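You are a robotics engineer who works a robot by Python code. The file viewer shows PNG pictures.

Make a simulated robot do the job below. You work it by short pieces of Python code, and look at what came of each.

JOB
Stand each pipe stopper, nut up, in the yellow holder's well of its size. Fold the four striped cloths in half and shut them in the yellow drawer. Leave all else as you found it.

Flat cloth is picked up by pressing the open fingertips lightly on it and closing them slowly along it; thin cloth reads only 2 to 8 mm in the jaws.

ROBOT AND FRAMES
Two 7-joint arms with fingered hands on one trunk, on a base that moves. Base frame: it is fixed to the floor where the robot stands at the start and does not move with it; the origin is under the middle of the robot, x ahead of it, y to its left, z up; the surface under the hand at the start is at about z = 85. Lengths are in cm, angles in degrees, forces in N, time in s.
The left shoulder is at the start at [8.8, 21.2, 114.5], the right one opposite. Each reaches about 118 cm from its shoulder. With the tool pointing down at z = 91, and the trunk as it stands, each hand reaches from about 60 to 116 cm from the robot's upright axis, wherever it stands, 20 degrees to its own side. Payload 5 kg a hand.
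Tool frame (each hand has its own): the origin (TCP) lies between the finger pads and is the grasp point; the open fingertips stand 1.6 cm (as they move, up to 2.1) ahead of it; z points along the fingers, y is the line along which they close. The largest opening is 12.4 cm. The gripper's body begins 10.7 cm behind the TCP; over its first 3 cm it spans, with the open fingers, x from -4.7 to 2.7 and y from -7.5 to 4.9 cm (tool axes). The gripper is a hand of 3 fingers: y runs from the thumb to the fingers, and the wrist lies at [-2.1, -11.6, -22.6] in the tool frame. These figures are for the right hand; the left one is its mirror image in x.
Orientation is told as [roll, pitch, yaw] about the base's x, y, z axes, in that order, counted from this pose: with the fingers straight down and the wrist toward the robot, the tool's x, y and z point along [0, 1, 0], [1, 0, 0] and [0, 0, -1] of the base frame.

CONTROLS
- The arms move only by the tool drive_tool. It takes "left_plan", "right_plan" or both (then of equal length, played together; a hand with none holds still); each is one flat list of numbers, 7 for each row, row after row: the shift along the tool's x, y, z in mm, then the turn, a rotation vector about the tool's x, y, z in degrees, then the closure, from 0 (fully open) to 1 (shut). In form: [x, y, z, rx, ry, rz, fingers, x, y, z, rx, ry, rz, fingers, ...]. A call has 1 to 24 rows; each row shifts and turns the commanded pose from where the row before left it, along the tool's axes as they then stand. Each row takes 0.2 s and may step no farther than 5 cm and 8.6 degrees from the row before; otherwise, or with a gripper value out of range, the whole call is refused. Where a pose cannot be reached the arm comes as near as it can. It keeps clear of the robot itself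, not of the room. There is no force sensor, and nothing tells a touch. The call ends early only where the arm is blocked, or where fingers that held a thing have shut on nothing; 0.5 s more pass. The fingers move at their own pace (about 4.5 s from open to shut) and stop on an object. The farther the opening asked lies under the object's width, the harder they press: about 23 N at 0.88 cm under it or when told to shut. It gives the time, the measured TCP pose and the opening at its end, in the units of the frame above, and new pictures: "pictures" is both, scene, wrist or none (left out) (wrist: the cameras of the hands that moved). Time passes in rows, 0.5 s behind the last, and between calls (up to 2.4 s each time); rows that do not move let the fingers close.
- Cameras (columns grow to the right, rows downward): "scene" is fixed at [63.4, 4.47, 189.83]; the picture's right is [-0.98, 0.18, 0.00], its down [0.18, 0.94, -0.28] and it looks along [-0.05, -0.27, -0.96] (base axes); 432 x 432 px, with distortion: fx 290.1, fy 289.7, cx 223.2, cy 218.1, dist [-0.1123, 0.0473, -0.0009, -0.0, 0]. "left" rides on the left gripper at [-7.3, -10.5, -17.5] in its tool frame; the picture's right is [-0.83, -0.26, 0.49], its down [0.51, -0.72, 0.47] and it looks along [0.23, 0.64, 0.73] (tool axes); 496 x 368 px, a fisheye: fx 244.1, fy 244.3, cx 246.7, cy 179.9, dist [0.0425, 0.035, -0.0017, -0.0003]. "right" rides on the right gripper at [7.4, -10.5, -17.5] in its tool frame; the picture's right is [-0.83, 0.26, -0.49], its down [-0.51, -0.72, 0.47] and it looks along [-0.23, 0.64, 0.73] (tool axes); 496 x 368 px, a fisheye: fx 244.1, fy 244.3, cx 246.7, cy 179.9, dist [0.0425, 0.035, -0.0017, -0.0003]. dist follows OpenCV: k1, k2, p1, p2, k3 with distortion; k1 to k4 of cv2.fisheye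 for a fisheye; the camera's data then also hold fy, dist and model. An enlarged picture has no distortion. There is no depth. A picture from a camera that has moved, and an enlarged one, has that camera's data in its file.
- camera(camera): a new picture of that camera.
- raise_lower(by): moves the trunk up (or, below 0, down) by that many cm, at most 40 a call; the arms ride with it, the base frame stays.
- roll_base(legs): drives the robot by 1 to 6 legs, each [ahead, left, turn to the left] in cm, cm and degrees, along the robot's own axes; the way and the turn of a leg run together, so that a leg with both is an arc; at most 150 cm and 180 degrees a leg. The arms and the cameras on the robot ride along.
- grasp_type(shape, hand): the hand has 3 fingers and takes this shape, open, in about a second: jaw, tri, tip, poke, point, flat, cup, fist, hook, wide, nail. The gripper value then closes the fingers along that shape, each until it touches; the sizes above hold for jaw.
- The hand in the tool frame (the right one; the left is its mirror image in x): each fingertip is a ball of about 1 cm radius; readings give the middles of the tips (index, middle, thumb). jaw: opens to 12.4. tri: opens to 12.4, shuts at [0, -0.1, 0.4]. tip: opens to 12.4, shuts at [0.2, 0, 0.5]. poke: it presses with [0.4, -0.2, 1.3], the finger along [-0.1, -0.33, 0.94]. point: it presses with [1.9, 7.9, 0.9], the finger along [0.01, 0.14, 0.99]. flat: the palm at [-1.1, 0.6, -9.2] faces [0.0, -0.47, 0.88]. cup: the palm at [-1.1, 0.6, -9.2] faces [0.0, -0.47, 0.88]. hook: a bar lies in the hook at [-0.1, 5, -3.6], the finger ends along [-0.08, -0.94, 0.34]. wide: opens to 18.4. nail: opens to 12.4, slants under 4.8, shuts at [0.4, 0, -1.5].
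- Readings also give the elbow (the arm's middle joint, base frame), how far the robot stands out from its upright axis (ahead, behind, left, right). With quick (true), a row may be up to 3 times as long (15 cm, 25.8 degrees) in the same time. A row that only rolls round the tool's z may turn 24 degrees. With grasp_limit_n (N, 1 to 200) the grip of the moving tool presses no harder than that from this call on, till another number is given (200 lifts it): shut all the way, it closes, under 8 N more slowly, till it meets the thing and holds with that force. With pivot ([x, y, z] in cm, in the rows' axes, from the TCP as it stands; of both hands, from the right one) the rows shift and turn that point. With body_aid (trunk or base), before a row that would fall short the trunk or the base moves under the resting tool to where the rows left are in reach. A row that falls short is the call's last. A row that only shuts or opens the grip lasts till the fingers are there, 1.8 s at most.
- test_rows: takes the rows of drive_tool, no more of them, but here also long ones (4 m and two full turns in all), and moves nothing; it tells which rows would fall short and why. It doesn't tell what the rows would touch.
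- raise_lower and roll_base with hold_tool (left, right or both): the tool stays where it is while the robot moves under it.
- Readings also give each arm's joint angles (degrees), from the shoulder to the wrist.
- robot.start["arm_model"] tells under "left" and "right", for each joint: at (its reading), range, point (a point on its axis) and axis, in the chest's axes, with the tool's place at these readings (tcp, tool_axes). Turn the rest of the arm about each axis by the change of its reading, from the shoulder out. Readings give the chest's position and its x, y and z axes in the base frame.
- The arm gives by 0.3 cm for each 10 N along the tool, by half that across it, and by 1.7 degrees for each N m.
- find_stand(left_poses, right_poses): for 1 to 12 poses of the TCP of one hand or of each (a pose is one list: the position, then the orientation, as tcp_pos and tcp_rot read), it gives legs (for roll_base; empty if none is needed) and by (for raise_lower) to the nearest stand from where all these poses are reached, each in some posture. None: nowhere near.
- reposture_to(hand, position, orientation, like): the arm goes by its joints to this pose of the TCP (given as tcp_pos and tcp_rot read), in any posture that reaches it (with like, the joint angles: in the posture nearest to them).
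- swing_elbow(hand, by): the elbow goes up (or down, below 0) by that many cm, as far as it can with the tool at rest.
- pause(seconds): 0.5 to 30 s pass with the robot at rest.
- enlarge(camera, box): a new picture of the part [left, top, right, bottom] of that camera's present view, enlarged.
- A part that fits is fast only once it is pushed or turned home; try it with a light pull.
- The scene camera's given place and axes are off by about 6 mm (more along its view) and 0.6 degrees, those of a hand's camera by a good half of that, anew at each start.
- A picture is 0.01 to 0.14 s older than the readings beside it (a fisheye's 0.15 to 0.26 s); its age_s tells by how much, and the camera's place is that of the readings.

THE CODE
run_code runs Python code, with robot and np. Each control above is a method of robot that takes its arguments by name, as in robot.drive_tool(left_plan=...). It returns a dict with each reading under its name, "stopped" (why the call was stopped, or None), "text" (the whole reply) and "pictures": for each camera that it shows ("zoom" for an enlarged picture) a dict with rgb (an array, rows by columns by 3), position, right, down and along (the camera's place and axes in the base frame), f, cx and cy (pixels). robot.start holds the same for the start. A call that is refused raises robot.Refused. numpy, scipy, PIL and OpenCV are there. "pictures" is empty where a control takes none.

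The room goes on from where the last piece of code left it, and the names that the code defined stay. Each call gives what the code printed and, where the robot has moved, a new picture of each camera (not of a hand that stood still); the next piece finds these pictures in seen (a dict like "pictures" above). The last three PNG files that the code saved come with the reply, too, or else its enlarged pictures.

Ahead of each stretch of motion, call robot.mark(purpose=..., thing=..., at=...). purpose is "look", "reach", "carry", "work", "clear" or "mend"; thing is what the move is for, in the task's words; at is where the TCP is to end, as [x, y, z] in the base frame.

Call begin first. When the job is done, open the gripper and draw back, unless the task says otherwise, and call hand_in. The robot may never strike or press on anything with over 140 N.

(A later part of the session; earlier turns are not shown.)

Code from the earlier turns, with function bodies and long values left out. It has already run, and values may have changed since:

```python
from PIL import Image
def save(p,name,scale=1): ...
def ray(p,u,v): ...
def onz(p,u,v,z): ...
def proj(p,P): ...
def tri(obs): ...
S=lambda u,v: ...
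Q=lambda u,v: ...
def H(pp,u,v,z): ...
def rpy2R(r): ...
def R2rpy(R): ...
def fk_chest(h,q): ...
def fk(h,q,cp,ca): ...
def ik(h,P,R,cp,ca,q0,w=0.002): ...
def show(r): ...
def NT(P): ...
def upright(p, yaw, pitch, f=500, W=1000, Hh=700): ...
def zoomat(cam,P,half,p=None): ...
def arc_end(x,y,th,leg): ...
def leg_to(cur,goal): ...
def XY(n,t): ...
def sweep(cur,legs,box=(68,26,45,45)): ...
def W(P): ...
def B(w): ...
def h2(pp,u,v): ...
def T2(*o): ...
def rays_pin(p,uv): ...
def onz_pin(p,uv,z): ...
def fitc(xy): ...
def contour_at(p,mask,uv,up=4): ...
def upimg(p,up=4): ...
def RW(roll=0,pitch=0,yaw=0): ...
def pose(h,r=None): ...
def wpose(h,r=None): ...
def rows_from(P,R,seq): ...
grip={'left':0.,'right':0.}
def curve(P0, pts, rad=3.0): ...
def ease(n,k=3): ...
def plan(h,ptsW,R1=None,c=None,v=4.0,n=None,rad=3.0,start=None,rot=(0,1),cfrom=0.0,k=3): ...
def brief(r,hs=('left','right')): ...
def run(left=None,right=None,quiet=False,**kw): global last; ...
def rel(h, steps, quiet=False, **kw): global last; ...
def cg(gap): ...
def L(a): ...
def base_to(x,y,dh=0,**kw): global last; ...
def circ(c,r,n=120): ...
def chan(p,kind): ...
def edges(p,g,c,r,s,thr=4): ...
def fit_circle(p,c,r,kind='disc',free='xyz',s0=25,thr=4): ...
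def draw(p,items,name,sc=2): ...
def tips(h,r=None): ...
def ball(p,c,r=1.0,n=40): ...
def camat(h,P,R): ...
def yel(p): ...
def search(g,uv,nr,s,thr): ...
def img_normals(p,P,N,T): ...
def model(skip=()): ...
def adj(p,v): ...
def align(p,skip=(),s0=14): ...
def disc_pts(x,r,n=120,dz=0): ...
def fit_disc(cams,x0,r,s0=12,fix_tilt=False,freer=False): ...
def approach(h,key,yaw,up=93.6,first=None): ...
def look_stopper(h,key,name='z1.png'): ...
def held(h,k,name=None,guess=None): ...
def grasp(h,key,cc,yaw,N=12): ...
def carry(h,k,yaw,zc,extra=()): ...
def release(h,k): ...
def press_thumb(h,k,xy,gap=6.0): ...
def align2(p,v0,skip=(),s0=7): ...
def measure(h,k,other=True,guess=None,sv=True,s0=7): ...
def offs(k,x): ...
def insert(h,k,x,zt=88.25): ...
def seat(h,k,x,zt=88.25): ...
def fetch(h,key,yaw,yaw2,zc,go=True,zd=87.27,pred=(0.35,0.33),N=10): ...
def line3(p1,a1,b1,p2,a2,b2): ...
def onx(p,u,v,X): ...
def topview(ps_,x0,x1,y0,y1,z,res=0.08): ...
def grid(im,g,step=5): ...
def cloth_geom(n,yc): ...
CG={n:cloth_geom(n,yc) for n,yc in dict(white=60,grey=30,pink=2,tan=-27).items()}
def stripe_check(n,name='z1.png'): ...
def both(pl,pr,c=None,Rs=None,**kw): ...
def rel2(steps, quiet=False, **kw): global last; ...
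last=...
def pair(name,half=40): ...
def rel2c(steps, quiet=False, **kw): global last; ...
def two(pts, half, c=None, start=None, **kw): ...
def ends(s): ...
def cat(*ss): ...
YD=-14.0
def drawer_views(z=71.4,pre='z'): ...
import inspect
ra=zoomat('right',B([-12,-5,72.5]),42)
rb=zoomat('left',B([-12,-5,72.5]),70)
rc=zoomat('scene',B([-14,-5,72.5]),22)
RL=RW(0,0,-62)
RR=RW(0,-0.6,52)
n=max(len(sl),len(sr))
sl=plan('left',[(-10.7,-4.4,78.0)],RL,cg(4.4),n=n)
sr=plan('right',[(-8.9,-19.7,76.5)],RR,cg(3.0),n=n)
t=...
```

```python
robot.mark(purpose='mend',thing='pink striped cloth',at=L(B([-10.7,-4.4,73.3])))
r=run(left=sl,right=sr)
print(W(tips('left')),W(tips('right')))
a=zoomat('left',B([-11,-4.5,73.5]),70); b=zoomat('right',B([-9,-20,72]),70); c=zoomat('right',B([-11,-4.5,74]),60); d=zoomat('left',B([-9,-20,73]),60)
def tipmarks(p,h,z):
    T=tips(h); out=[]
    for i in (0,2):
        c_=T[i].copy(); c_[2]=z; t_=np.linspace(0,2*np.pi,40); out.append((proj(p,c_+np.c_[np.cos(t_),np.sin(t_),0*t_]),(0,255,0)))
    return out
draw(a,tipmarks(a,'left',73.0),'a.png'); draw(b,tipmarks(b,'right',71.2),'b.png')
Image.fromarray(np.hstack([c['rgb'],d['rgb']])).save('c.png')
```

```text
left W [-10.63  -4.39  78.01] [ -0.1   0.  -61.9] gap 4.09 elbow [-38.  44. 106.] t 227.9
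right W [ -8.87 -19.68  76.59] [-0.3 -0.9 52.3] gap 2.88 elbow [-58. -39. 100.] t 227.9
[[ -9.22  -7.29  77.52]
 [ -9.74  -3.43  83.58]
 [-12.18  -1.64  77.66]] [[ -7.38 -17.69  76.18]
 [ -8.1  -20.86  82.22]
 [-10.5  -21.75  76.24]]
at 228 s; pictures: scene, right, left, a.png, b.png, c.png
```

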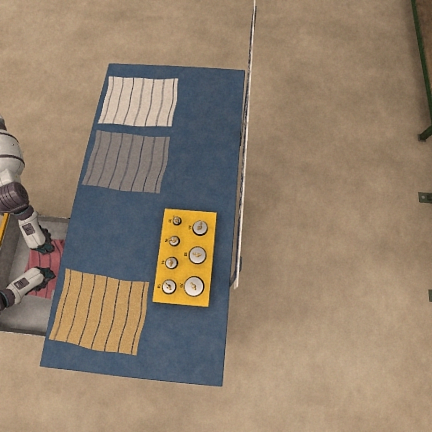

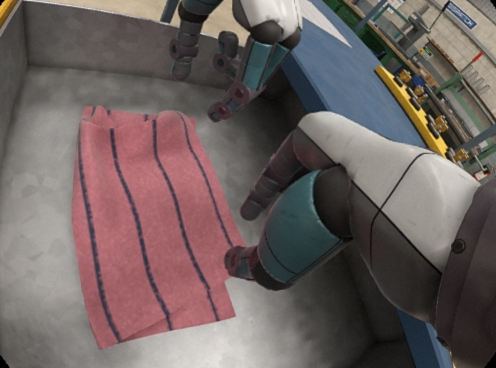

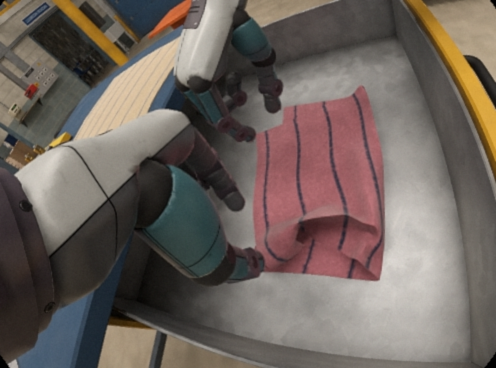

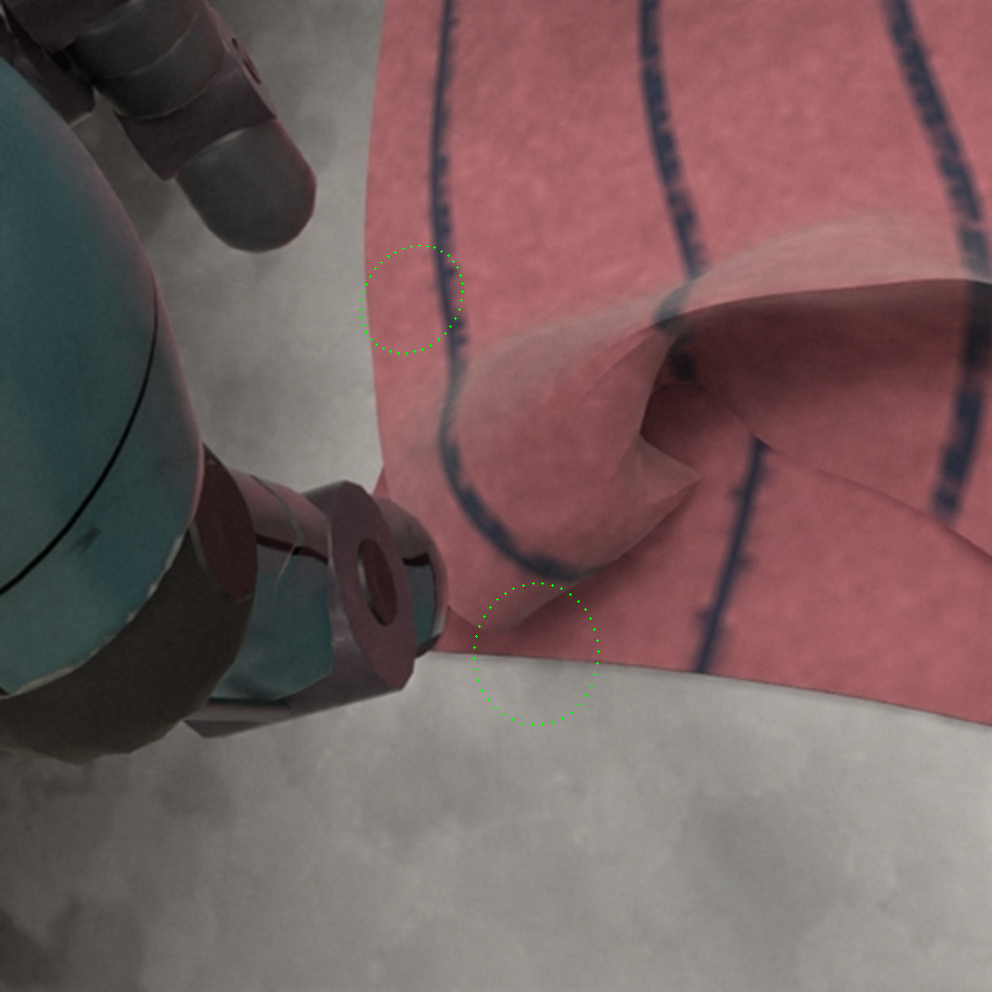

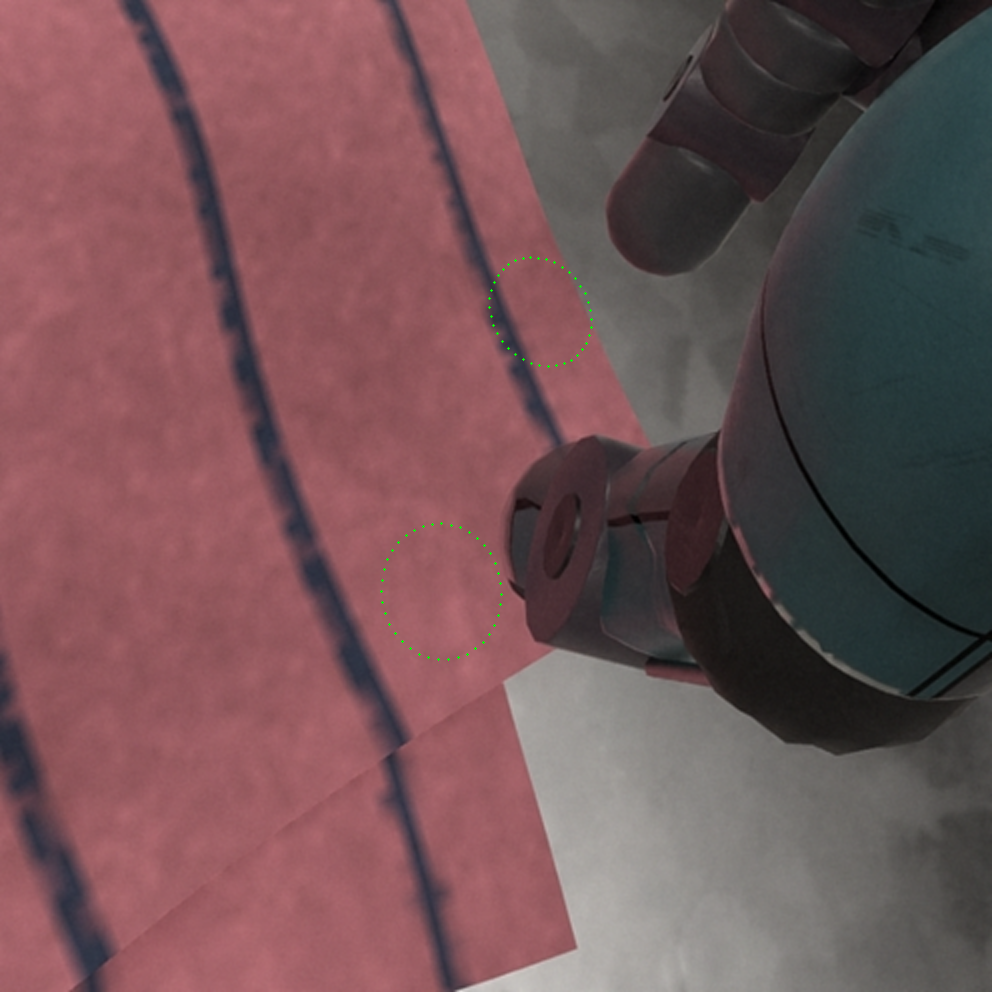

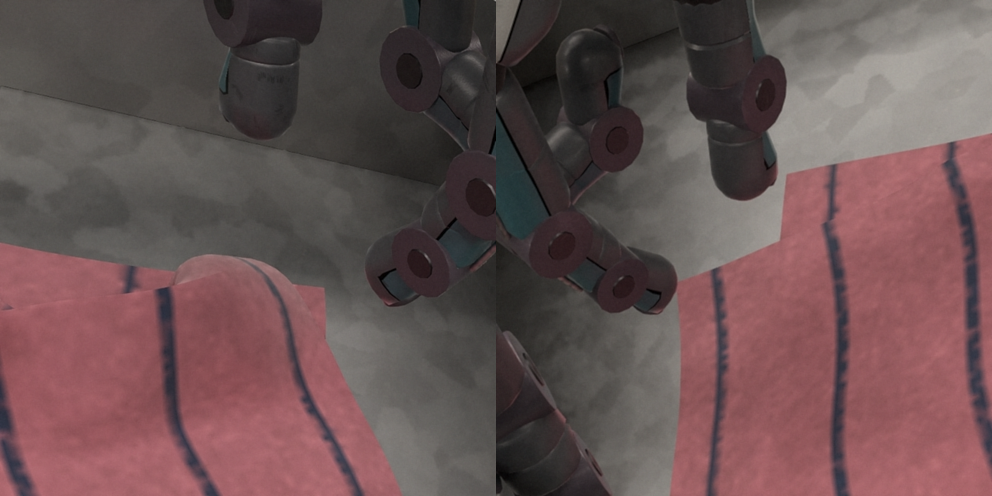

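```python
la=a; lb=b
for nm,(u,v) in dict(corner=(490,630),s1end=(578,578),kink=(697,482),bot_edge=(560,658)).items():
    print(nm,[W(H(la,u,v,z)).round(1) for z in (71.2,71.7,72.5)])
print('kink',T2((la,697,482),(rb,547,597)))
print('s1end',T2((la,578,578),(rb,440,585)))
# stripe 1 in 3D: match by epipolar search between la and rb, ra
def curve3(p1,c1,p2,c2):
    c2=np.array(c2,float); d=np.r_[0,np.cumsum(np.linalg.norm(np.diff(c2,axis=0),axis=1))]; s=np.linspace(0,d[-1],150)
    C=np.c_[np.interp(s,d,c2[:,0]),np.interp(s,d,c2[:,1])]
    for q in c1:
        res=[T2((p1,*q),(p2,*c)) for c in C]; e=[np.max(np.abs(x[1])) for x in res]; i=int(np.argmin(e)); print(q,res[i][0].round(2),round(float(e[i]),2),C[i].round(0))
s1a=[(436,200),(445,290),(458,360),(447,420),(450,465),(470,505),(510,548),(560,574)]
s1rb=[(660,265),(600,320),(545,372),(515,393),(470,407),(430,428),(400,460),(388,505),(398,550),(430,580)]
s1ra=[(860,625),(760,588),(710,550),(650,495),(590,450),(530,422),(480,414),(430,420),(395,435),(378,452)]
curve3(la,s1a,rb,s1rb); print(); curve3(la,s1a[:6],ra,s1ra)
print('right: top corner',W(H(ra,0,0,71)) if 0 else '', 'bottom corner',W(H(lb,577,948,71.1)),'crossing',W(H(lb,505,685,71.2)))
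```

```text
corner [array([-10.6,  -2.2,  71.2]), array([-10.8,  -2.1,  71.7]), array([-11.2,  -2. ,  72.5])]
s1end [array([-12. ,  -3.1,  71.2]), array([-12.2,  -3. ,  71.7]), array([-12.6,  -2.8,  72.5])]
kink [array([-13.9,  -4.7,  71.2]), array([-14.1,  -4.6,  71.7]), array([-14.4,  -4.4,  72.5])]
bot_edge [array([-11.8,  -1.8,  71.2]), array([-12. ,  -1.8,  71.7]), array([-12.4,  -1.7,  72.5])]
kink (array([-13.79,  -4.82,  70.51]), array([0.1, 0.1]))
s1end (array([-12.06,  -3.02,  70.64]), array([0.28, 0.28]))
(436, 200) [ -7.86 -10.5   70.16] 0.01 [658. 267.]
(445, 290) [-8.41 -8.49 70.28] 0.0 [591. 329.]
(458, 360) [-9.11 -6.93 70.71] 0.0 [538. 377.]
(447, 420) [-9.35 -5.62 71.31] 0.0 [482. 403.]
(450, 465) [-10.18  -4.49  72.58] 0.0 [429. 429.]
(470, 505) [-10.9   -3.72  73.11] 0.01 [400. 462.]
(510, 548) [-11.63  -3.11  73.06] 0.0 [388. 504.]
(560, 574) [-12.35  -2.85  72.71] 0.01 [397. 544.]

(436, 200) [-9.85 -9.07 72.7 ] 0.51 [860. 625.]
(445, 290) [-8.77 -8.27 70.69] 0.12 [860. 625.]
(458, 360) [-8.9  -7.07 70.29] 0.0 [794. 600.]
(447, 420) [-8.35 -6.18 69.39] 0.0 [762. 589.]
(450, 465) [-9.81 -4.67 71.89] 0.0 [630. 480.]
(470, 505) [-10.92  -3.72  73.17] 0.0 [523. 421.]
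right: top corner  bottom corner [ -9.76 -27.01  71.1 ] crossing [ -9.87 -23.34  71.2 ]
at 228 s; pictures: none, as the robot has not moved
```

```python
RL=RW(0,0,-53)
sl=plan('left',[(-11.1,-3.8,76.0),(-11.1,-3.8,73.4)],RL,cg(4.5),n=6,rot=(0,0.6)); sr=plan('right',[(-8.75,-19.8,75),(-8.75,-19.8,72.6)],RR,cg(3.0),n=6)
r=run(left=sl,right=sr)
print(r['left_fingertips'],r['right_fingertips']); print(W(tips('left')),W(tips('right')))
pair('a.png',45)
a=zoomat('left',pose('left')[0],60); b=zoomat('right',pose('right')[0],60); Image.fromarray(np.hstack([a['rgb'],b['rgb']])).save('b.png')
```

```text
left W [-11.11  -3.8   73.32] [ -0.1  -0.1 -53.1] gap 4.26 elbow [-40.  43. 103.] t 229.5
right W [ -8.7  -19.8   72.64] [ 0.1 -0.6 52.3] gap 2.88 elbow [-58. -38.  99.] t 229.5
[[-0.12, 3.23, 0.49], [1.23, -0.42, -5.57], [0.03, -3.3, 0.38]] [[0.04, 2.48, 0.45], [-1.36, -0.38, -5.63], [0.02, -2.64, 0.31]]
[[ -9.27  -6.46  72.84]
 [-10.37  -2.71  78.89]
 [-13.07  -1.14  72.93]] [[ -7.22 -17.81  72.22]
 [ -7.89 -20.98  78.26]
 [-10.33 -21.87  72.3 ]]
at 230 s; pictures: scene, right, left, a.png, b.png
```

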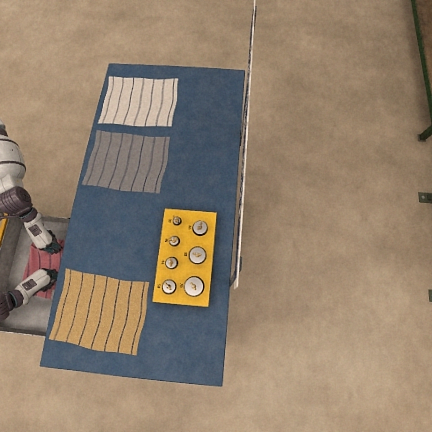

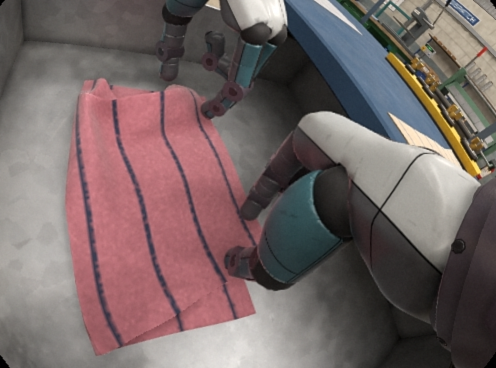

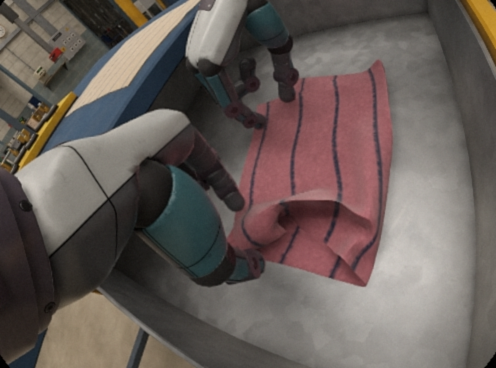

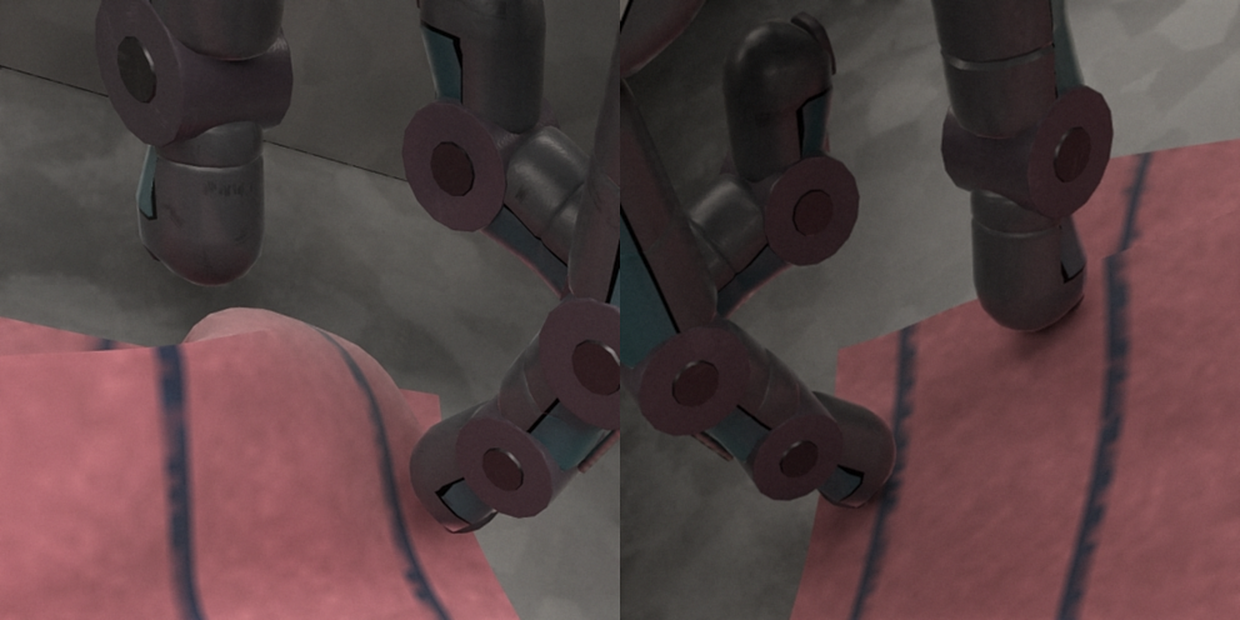

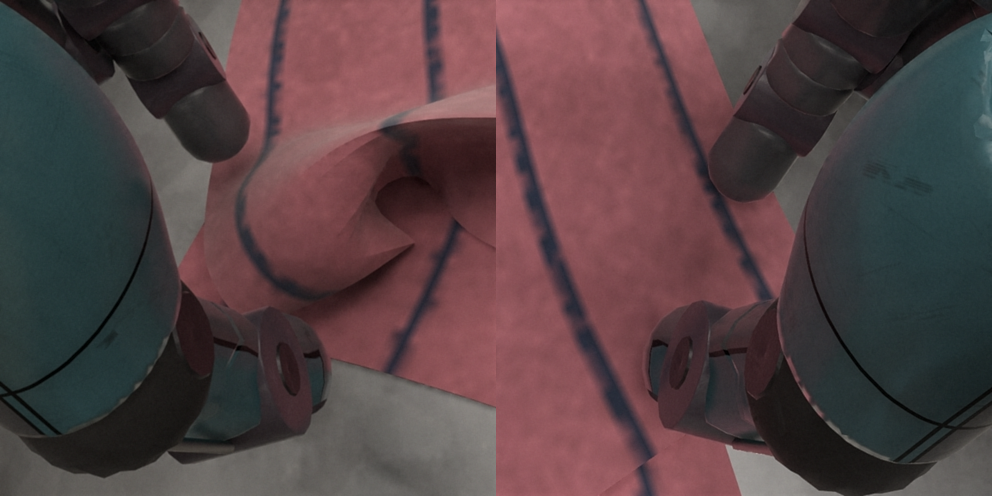

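```python
r=rel2c([((0,0,-0.45,grip['left']),(0,0,-0.4,grip['right']))])
print(r['left_fingertips'],r['right_fingertips'])
pair('a.png',45)
```

```text
left W [-11.18  -3.78  72.92] [ -0.1  -0.1 -53.1] gap 4.26 elbow [-40.  43. 103.] t 230.2
right W [ -8.71 -19.83  72.52] [ 0.1 -0.5 52.2] gap 2.91 elbow [-58. -38.  99.] t 230.2
[[-0.12, 3.23, 0.49], [1.23, -0.42, -5.57], [0.03, -3.3, 0.38]] [[0.04, 2.48, 0.45], [-1.36, -0.38, -5.63], [0.02, -2.64, 0.31]]
at 230 s; pictures: scene, left, a.png
```

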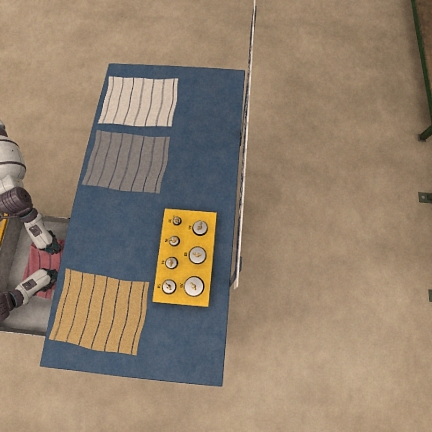

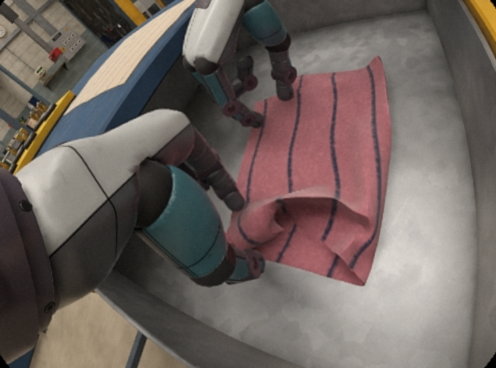

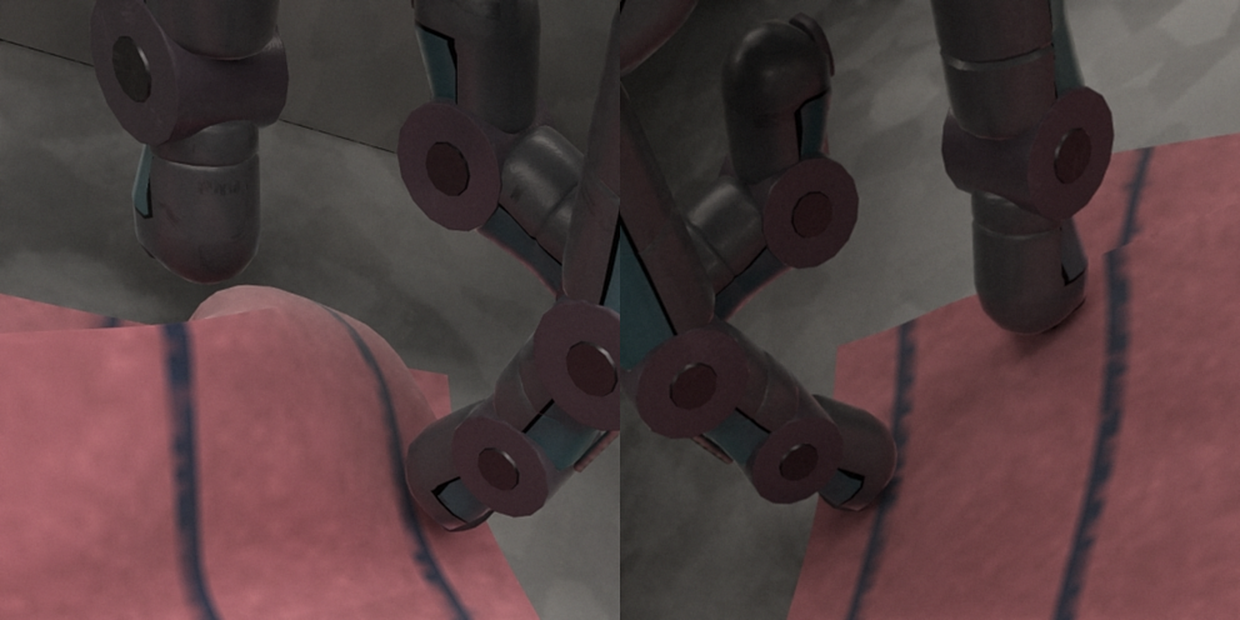

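```python
r=rel2c([((0,0,0,cg(a_)),(0,0,0,cg(b_))) for a_,b_ in ((3.5,2.5),(2.8,2.1),(2.1,1.7),(1.3,1.3),(0,0))])
print(r['left_fingertips'],r['right_fingertips'])
pair('a.png',50)
a=zoomat('left',pose('left')[0],70); b=zoomat('right',pose('right')[0],70); Image.fromarray(np.hstack([a['rgb'],b['rgb']])).save('b.png')
```

```text
left W [-11.13  -3.8   72.97] [ -0.1  -0.1 -53.1] gap 1.06 elbow [-40.  43. 103.] t 232.9
right W [ -8.7  -19.82  72.29] [ 0.  -0.4 51.9] gap 0.95 elbow [-58. -38.  99.] t 232.9
[[-0.61, 0.97, 0.27], [1.34, -0.39, -7.05], [-0.32, -1.03, 0.2]] [[0.39, 0.62, 0.21], [-1.21, -0.43, -7.04], [0.04, -0.58, 0.12]]
at 233 s; pictures: scene, right, left, a.png, b.png
```

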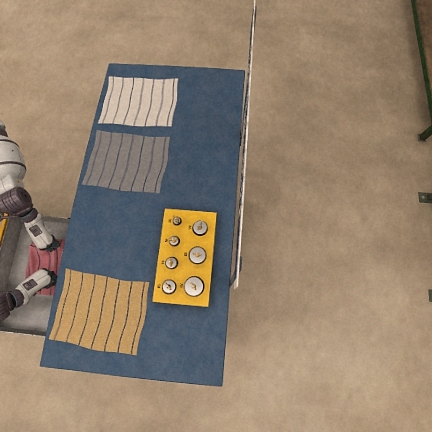

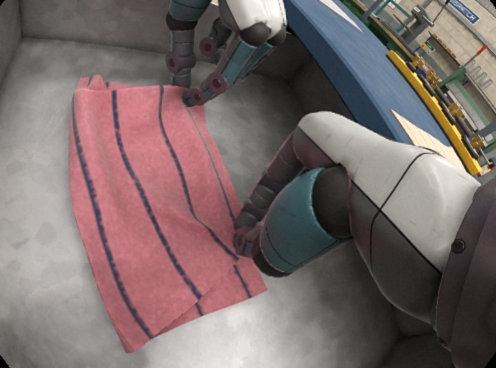

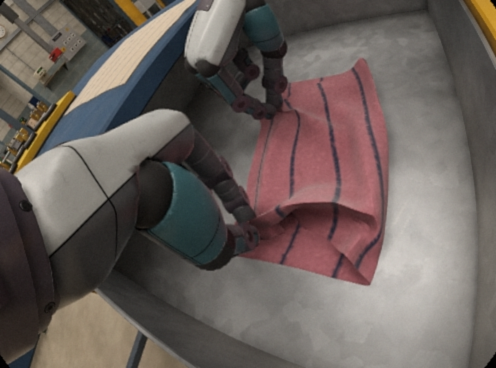

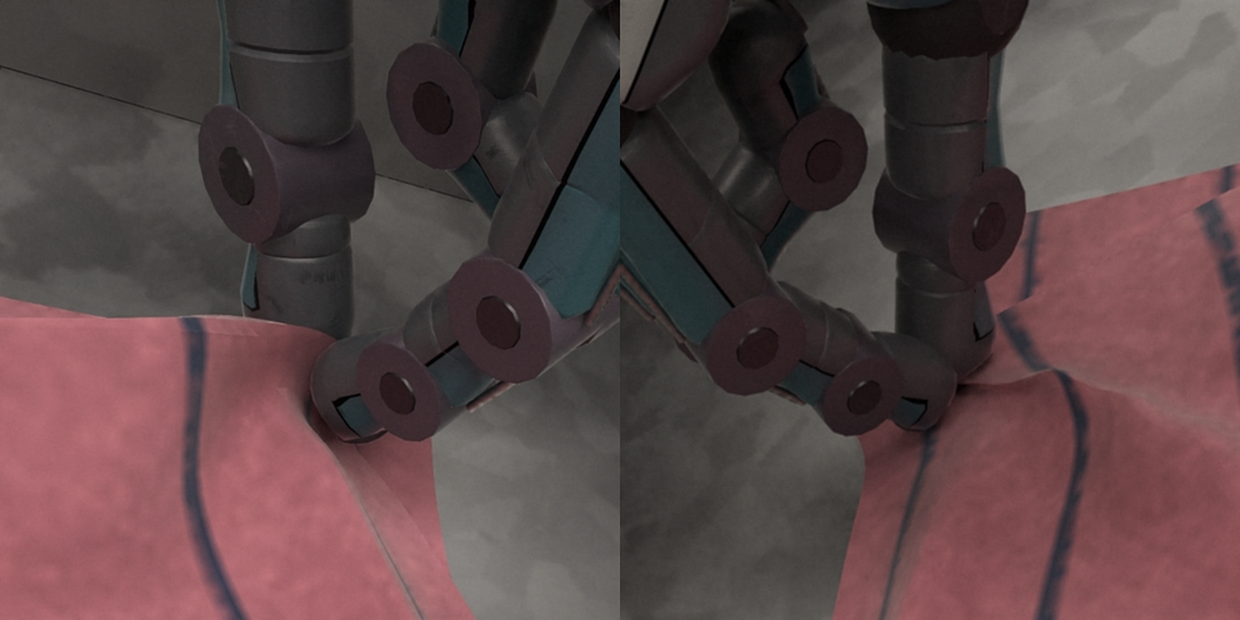

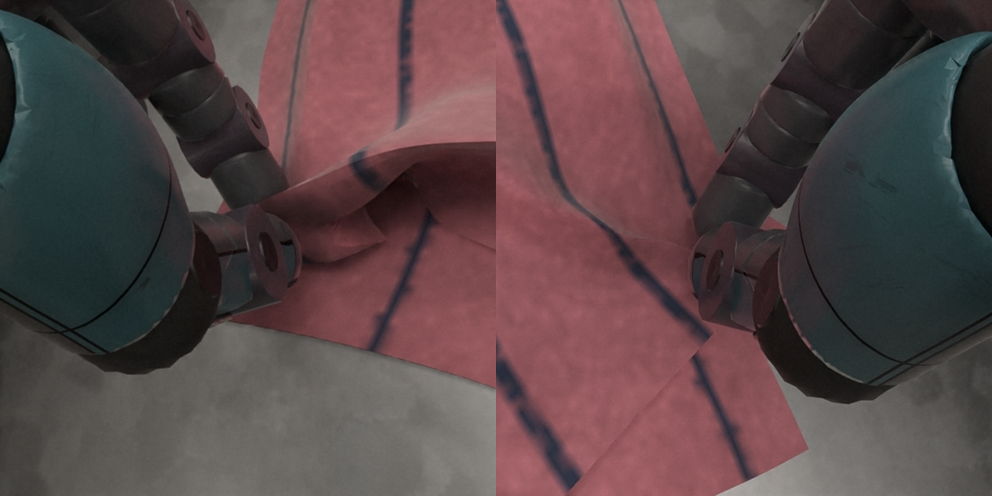

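```python
r=rel2c([((0,0,0.5,1),(0,0,0.7,1)),((-0.1,0,0.9,1),(-0.2,0,1.1,1)),((-0.2,0,1.0,1),(-0.3,0,1.2,1)),((-0.2,0,0.8,1),(-0.3,0,0.9,1))])
pair('a.png',60)
a=zoomat('left',pose('left')[0],110); b=zoomat('right',pose('right')[0],110); Image.fromarray(np.hstack([a['rgb'],b['rgb']])).save('b.png')
c=zoomat('scene',B([-14,YD,72]),45); save(c,'c.png',2)
```

```text
STOPPED stopped in row 4 (right hand): the held thing left the tool; the commanded pose is now the measured one
left W [-11.67  -3.76  76.09] [ -0.1  -0.1 -53.1] gap 0.81 elbow [-40.  44. 104.] t 234.7
right W [ -9.61 -19.83  76.14] [ 0.  -0.3 51.8] gap 0.0 elbow [-59. -39.  99.] t 234.7
at 235 s; pictures: scene, right, left, a.png, b.png, c.png
```

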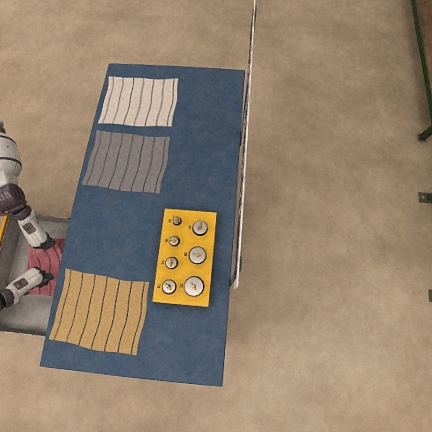

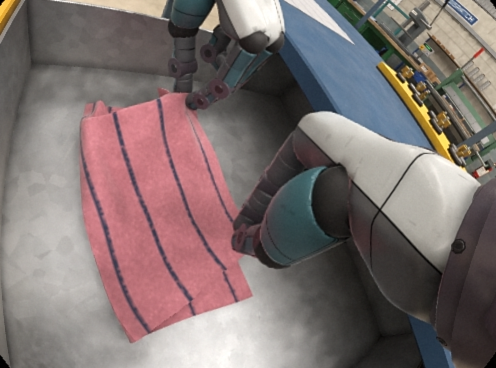

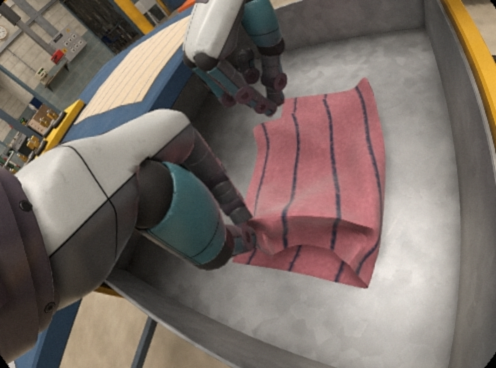

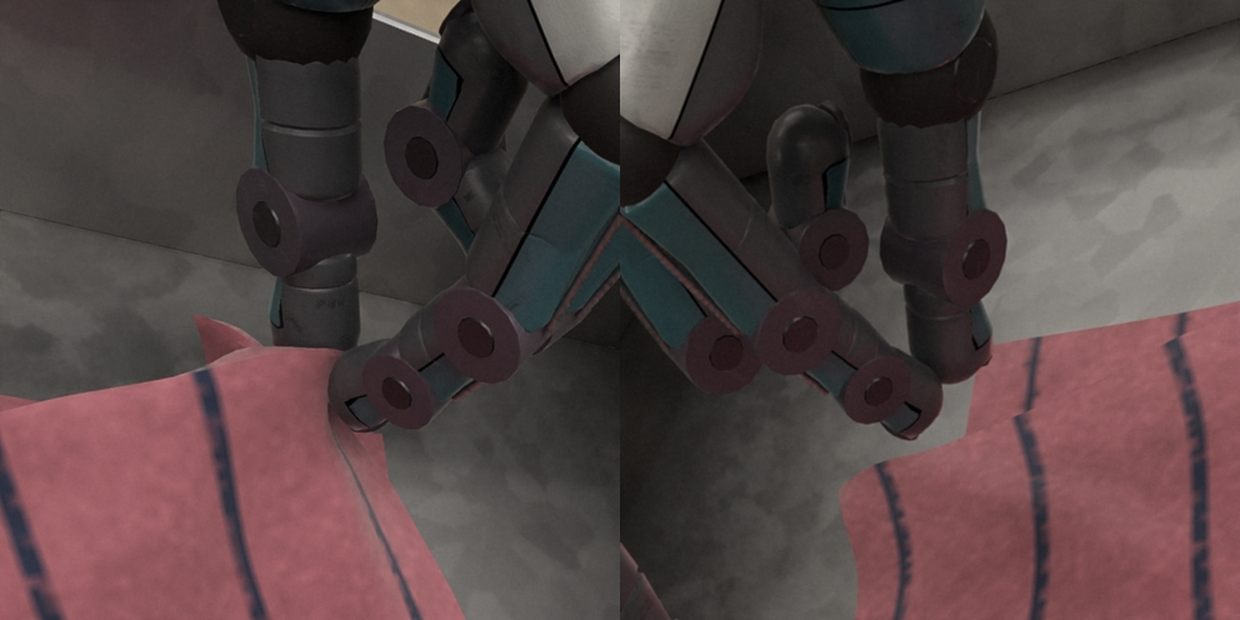

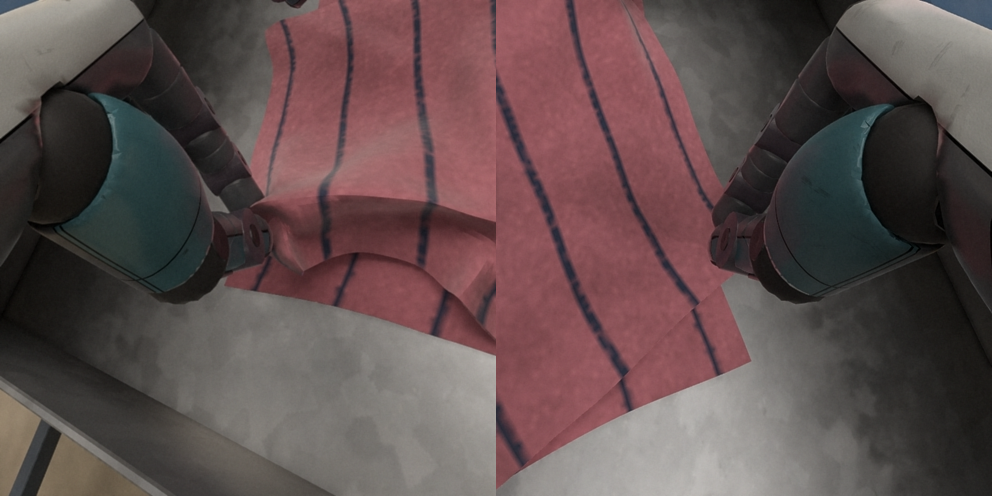

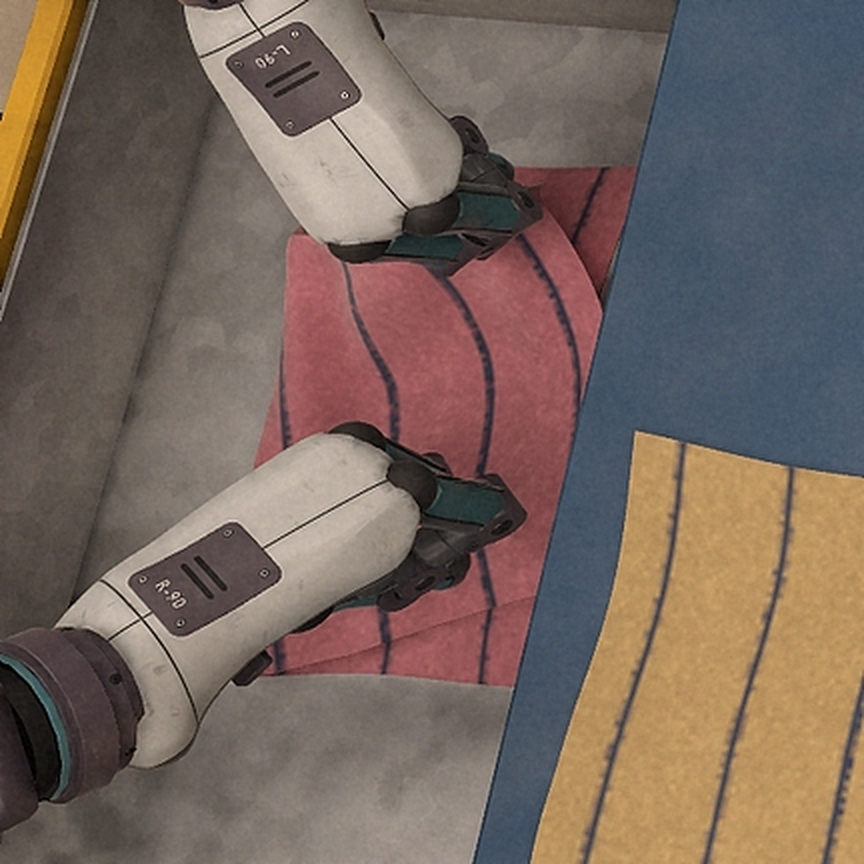

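```python
pa=zoomat('right',B([-13,-15,71.2]),150); pb=zoomat('left',B([-13,-15,71.2]),110)
ims=[grid(*topview(p,-27,2,-32,4,71.2,0.06)) for p in (pb,pa)]
Image.fromarray(np.hstack(ims)).save('a.png')
pc=zoomat('left',B([-8,-21,71.2]),40); save(pc,'b.png',2)
pd=zoomat('left',B([-13,-3,73]),75); save(pd,'c.png',2)
print(last['left_fingertips'],last['right_fingertips'])
```

```text
[[-0.38, 0.87, 0.38], [1.31, -0.31, -7.13], [0.0, -0.96, 0.16]] [[0.37, 0.65, 0.58], [-1.23, -0.41, -5.76], [0.02, -0.8, 0.35]]
at 235 s; pictures: a.png, b.png, c.png
```

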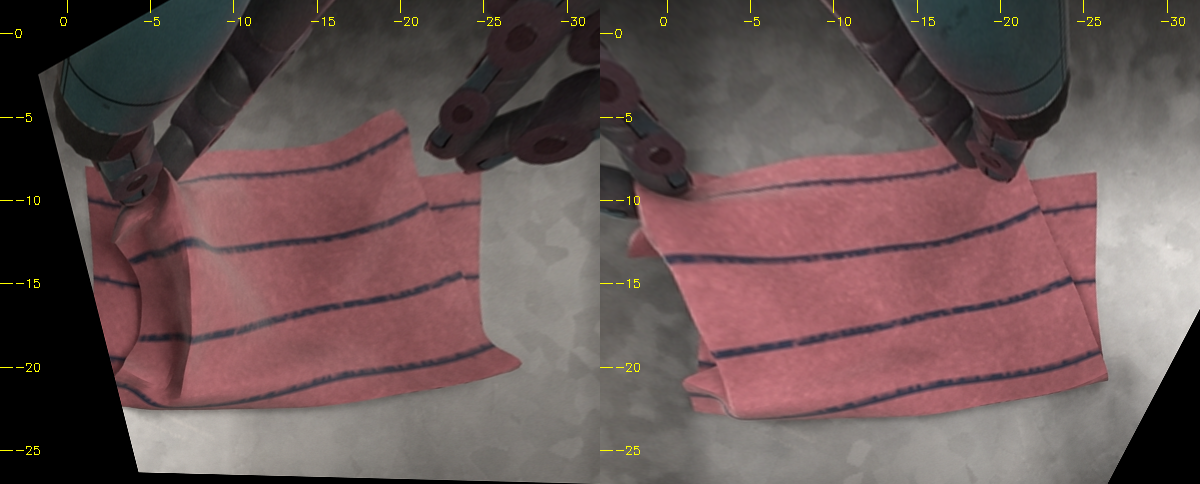

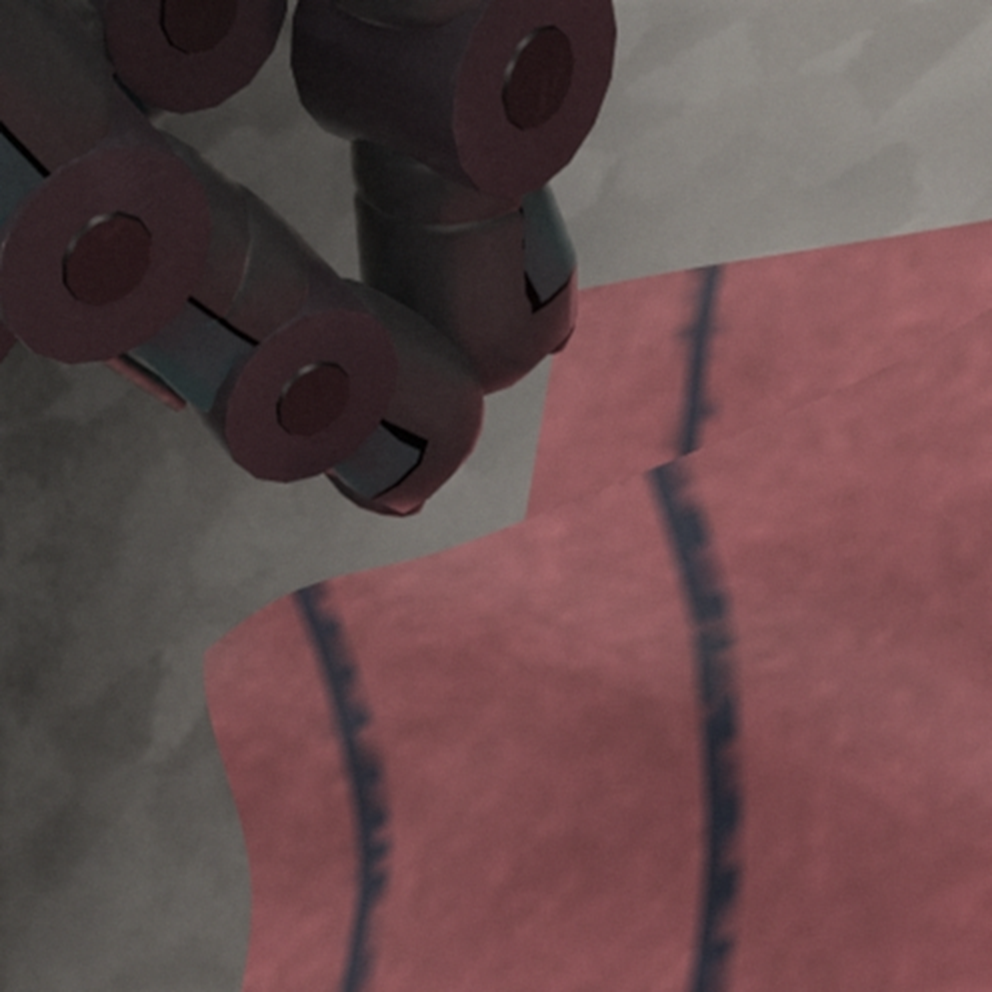

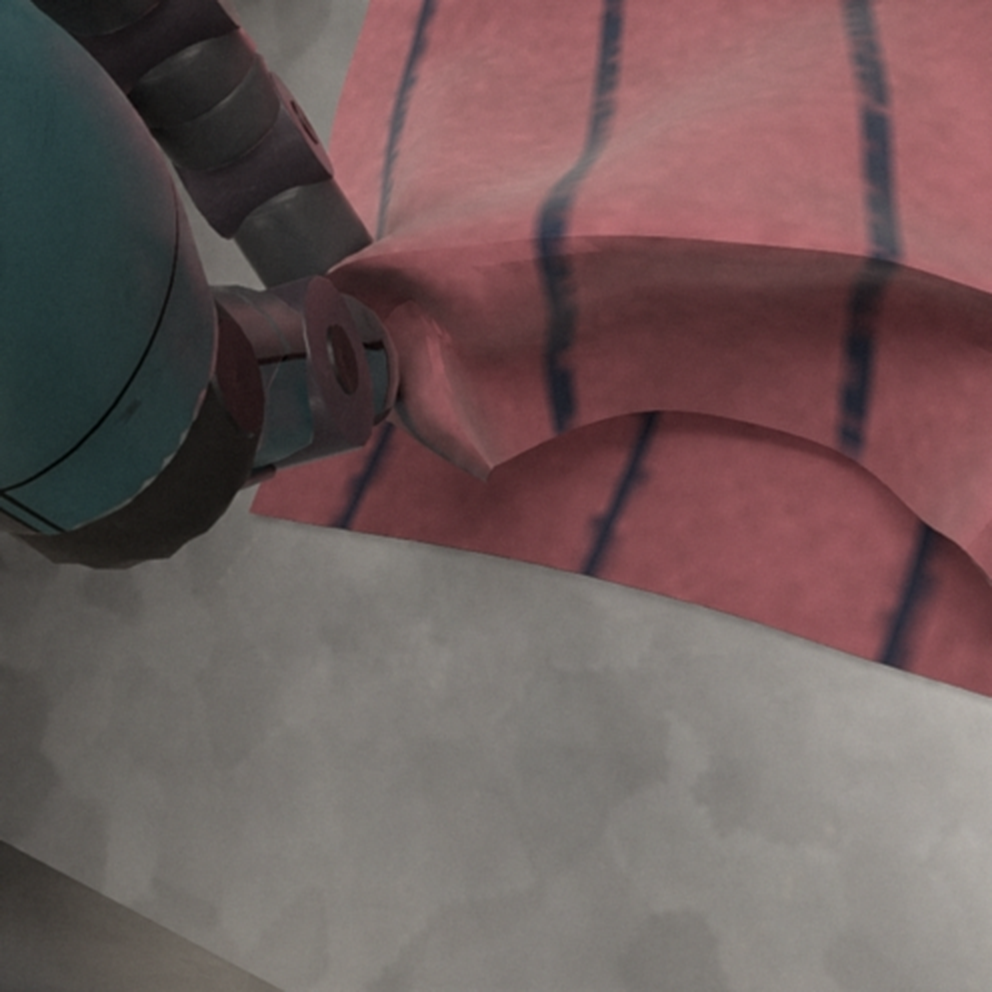

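```python
for nm,(u,v) in dict(corner=(205,655),s1=(310,587),cross=(527,518),s2=(672,462),hem1=(238,790),hem2=(250,890),hem3=(243,985),bh=(552,360)).items(): print(nm,W(H(pc,u,v,71.15)).round(2))
RR=RW(-8,-0.5,97)
sr=plan('right',[(-7.5,-17.3,75.2)],RR,cg(2.8))
t=robot.test_rows(right_plan=[float(x) for x in rows_from(*pose('right'),sr).ravel()]+[0,0,32,0,0,0,cg(2.8)])
print(len(sr),t['text'][:900]); print(last['right_joints'] if 'right_joints' in last else [k for k in last])
```

```text
corner [ -4.54 -19.56  71.15]
s1 [ -5.8  -20.48  71.15]
cross [ -8.62 -21.15  71.15]
s2 [-10.34 -21.72  71.15]
hem1 [ -5.74 -17.39  71.15]
hem2 [ -6.39 -15.91  71.15]
hem3 [ -6.73 -14.58  71.15]
bh [ -8.29 -23.7   71.15]
9 every row is in reach
right fingertips at the last pose, as now bent (base frame): [[128.8, -17.2, 71.4], [128.3, -15.8, 78.4], [128.5, -15.6, 71.7]]
['stopped', 'text', 'time_s', 'left_tcp_pos', 'left_tcp_rot', 'left_finger_gap', 'left_shape', 'left_fingertips', 'left_joint angles', 'left_elbow', 'right_tcp_pos', 'right_tcp_rot', 'right_finger_gap', 'right_shape', 'right_fingertips', 'right_joint angles', 'right_elbow', "left joints allow a turn about the tool's z of", "right joints allow a turn about the tool's z of", 'trunk travel left (down, up)', 'robot x, y, heading', 'stands out', 'chest position', 'chest axes', 'stopped in row 4 (right hand)', 'pictures']
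at 235 s; pictures: scene
```

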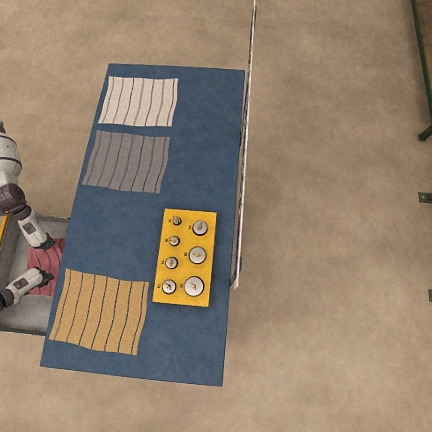

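```python
robot.mark(purpose='mend',thing='pink striped cloth',at=L(B([-7.5,-17.3,72.3])))
r=run(right=sr)
print(r['right_fingertips']); print(W(tips('right')))
pa=zoomat('right',B([-8,-18,71.2]),75); pc=zoomat('left',B([-7.5,-18,71.2]),45)
draw(pa,tipmarks(pa,'right',71.15),'a.png'); draw(pc,tipmarks(pc,'right',71.15),'b.png')
```

```text
right W [ -7.54 -17.29  75.19] [-7.9 -0.7 96.8] gap 3.0 elbow [-51. -36. 102.] t 237.3
[[0.24, 2.45, 0.48], [-1.28, -0.44, -5.7], [0.01, -2.53, 0.22]]
[[ -8.   -14.87  74.71]
 [ -7.   -17.74  81.01]
 [ -7.22 -19.79  74.94]]
at 237 s; pictures: scene, right, a.png, b.png
```

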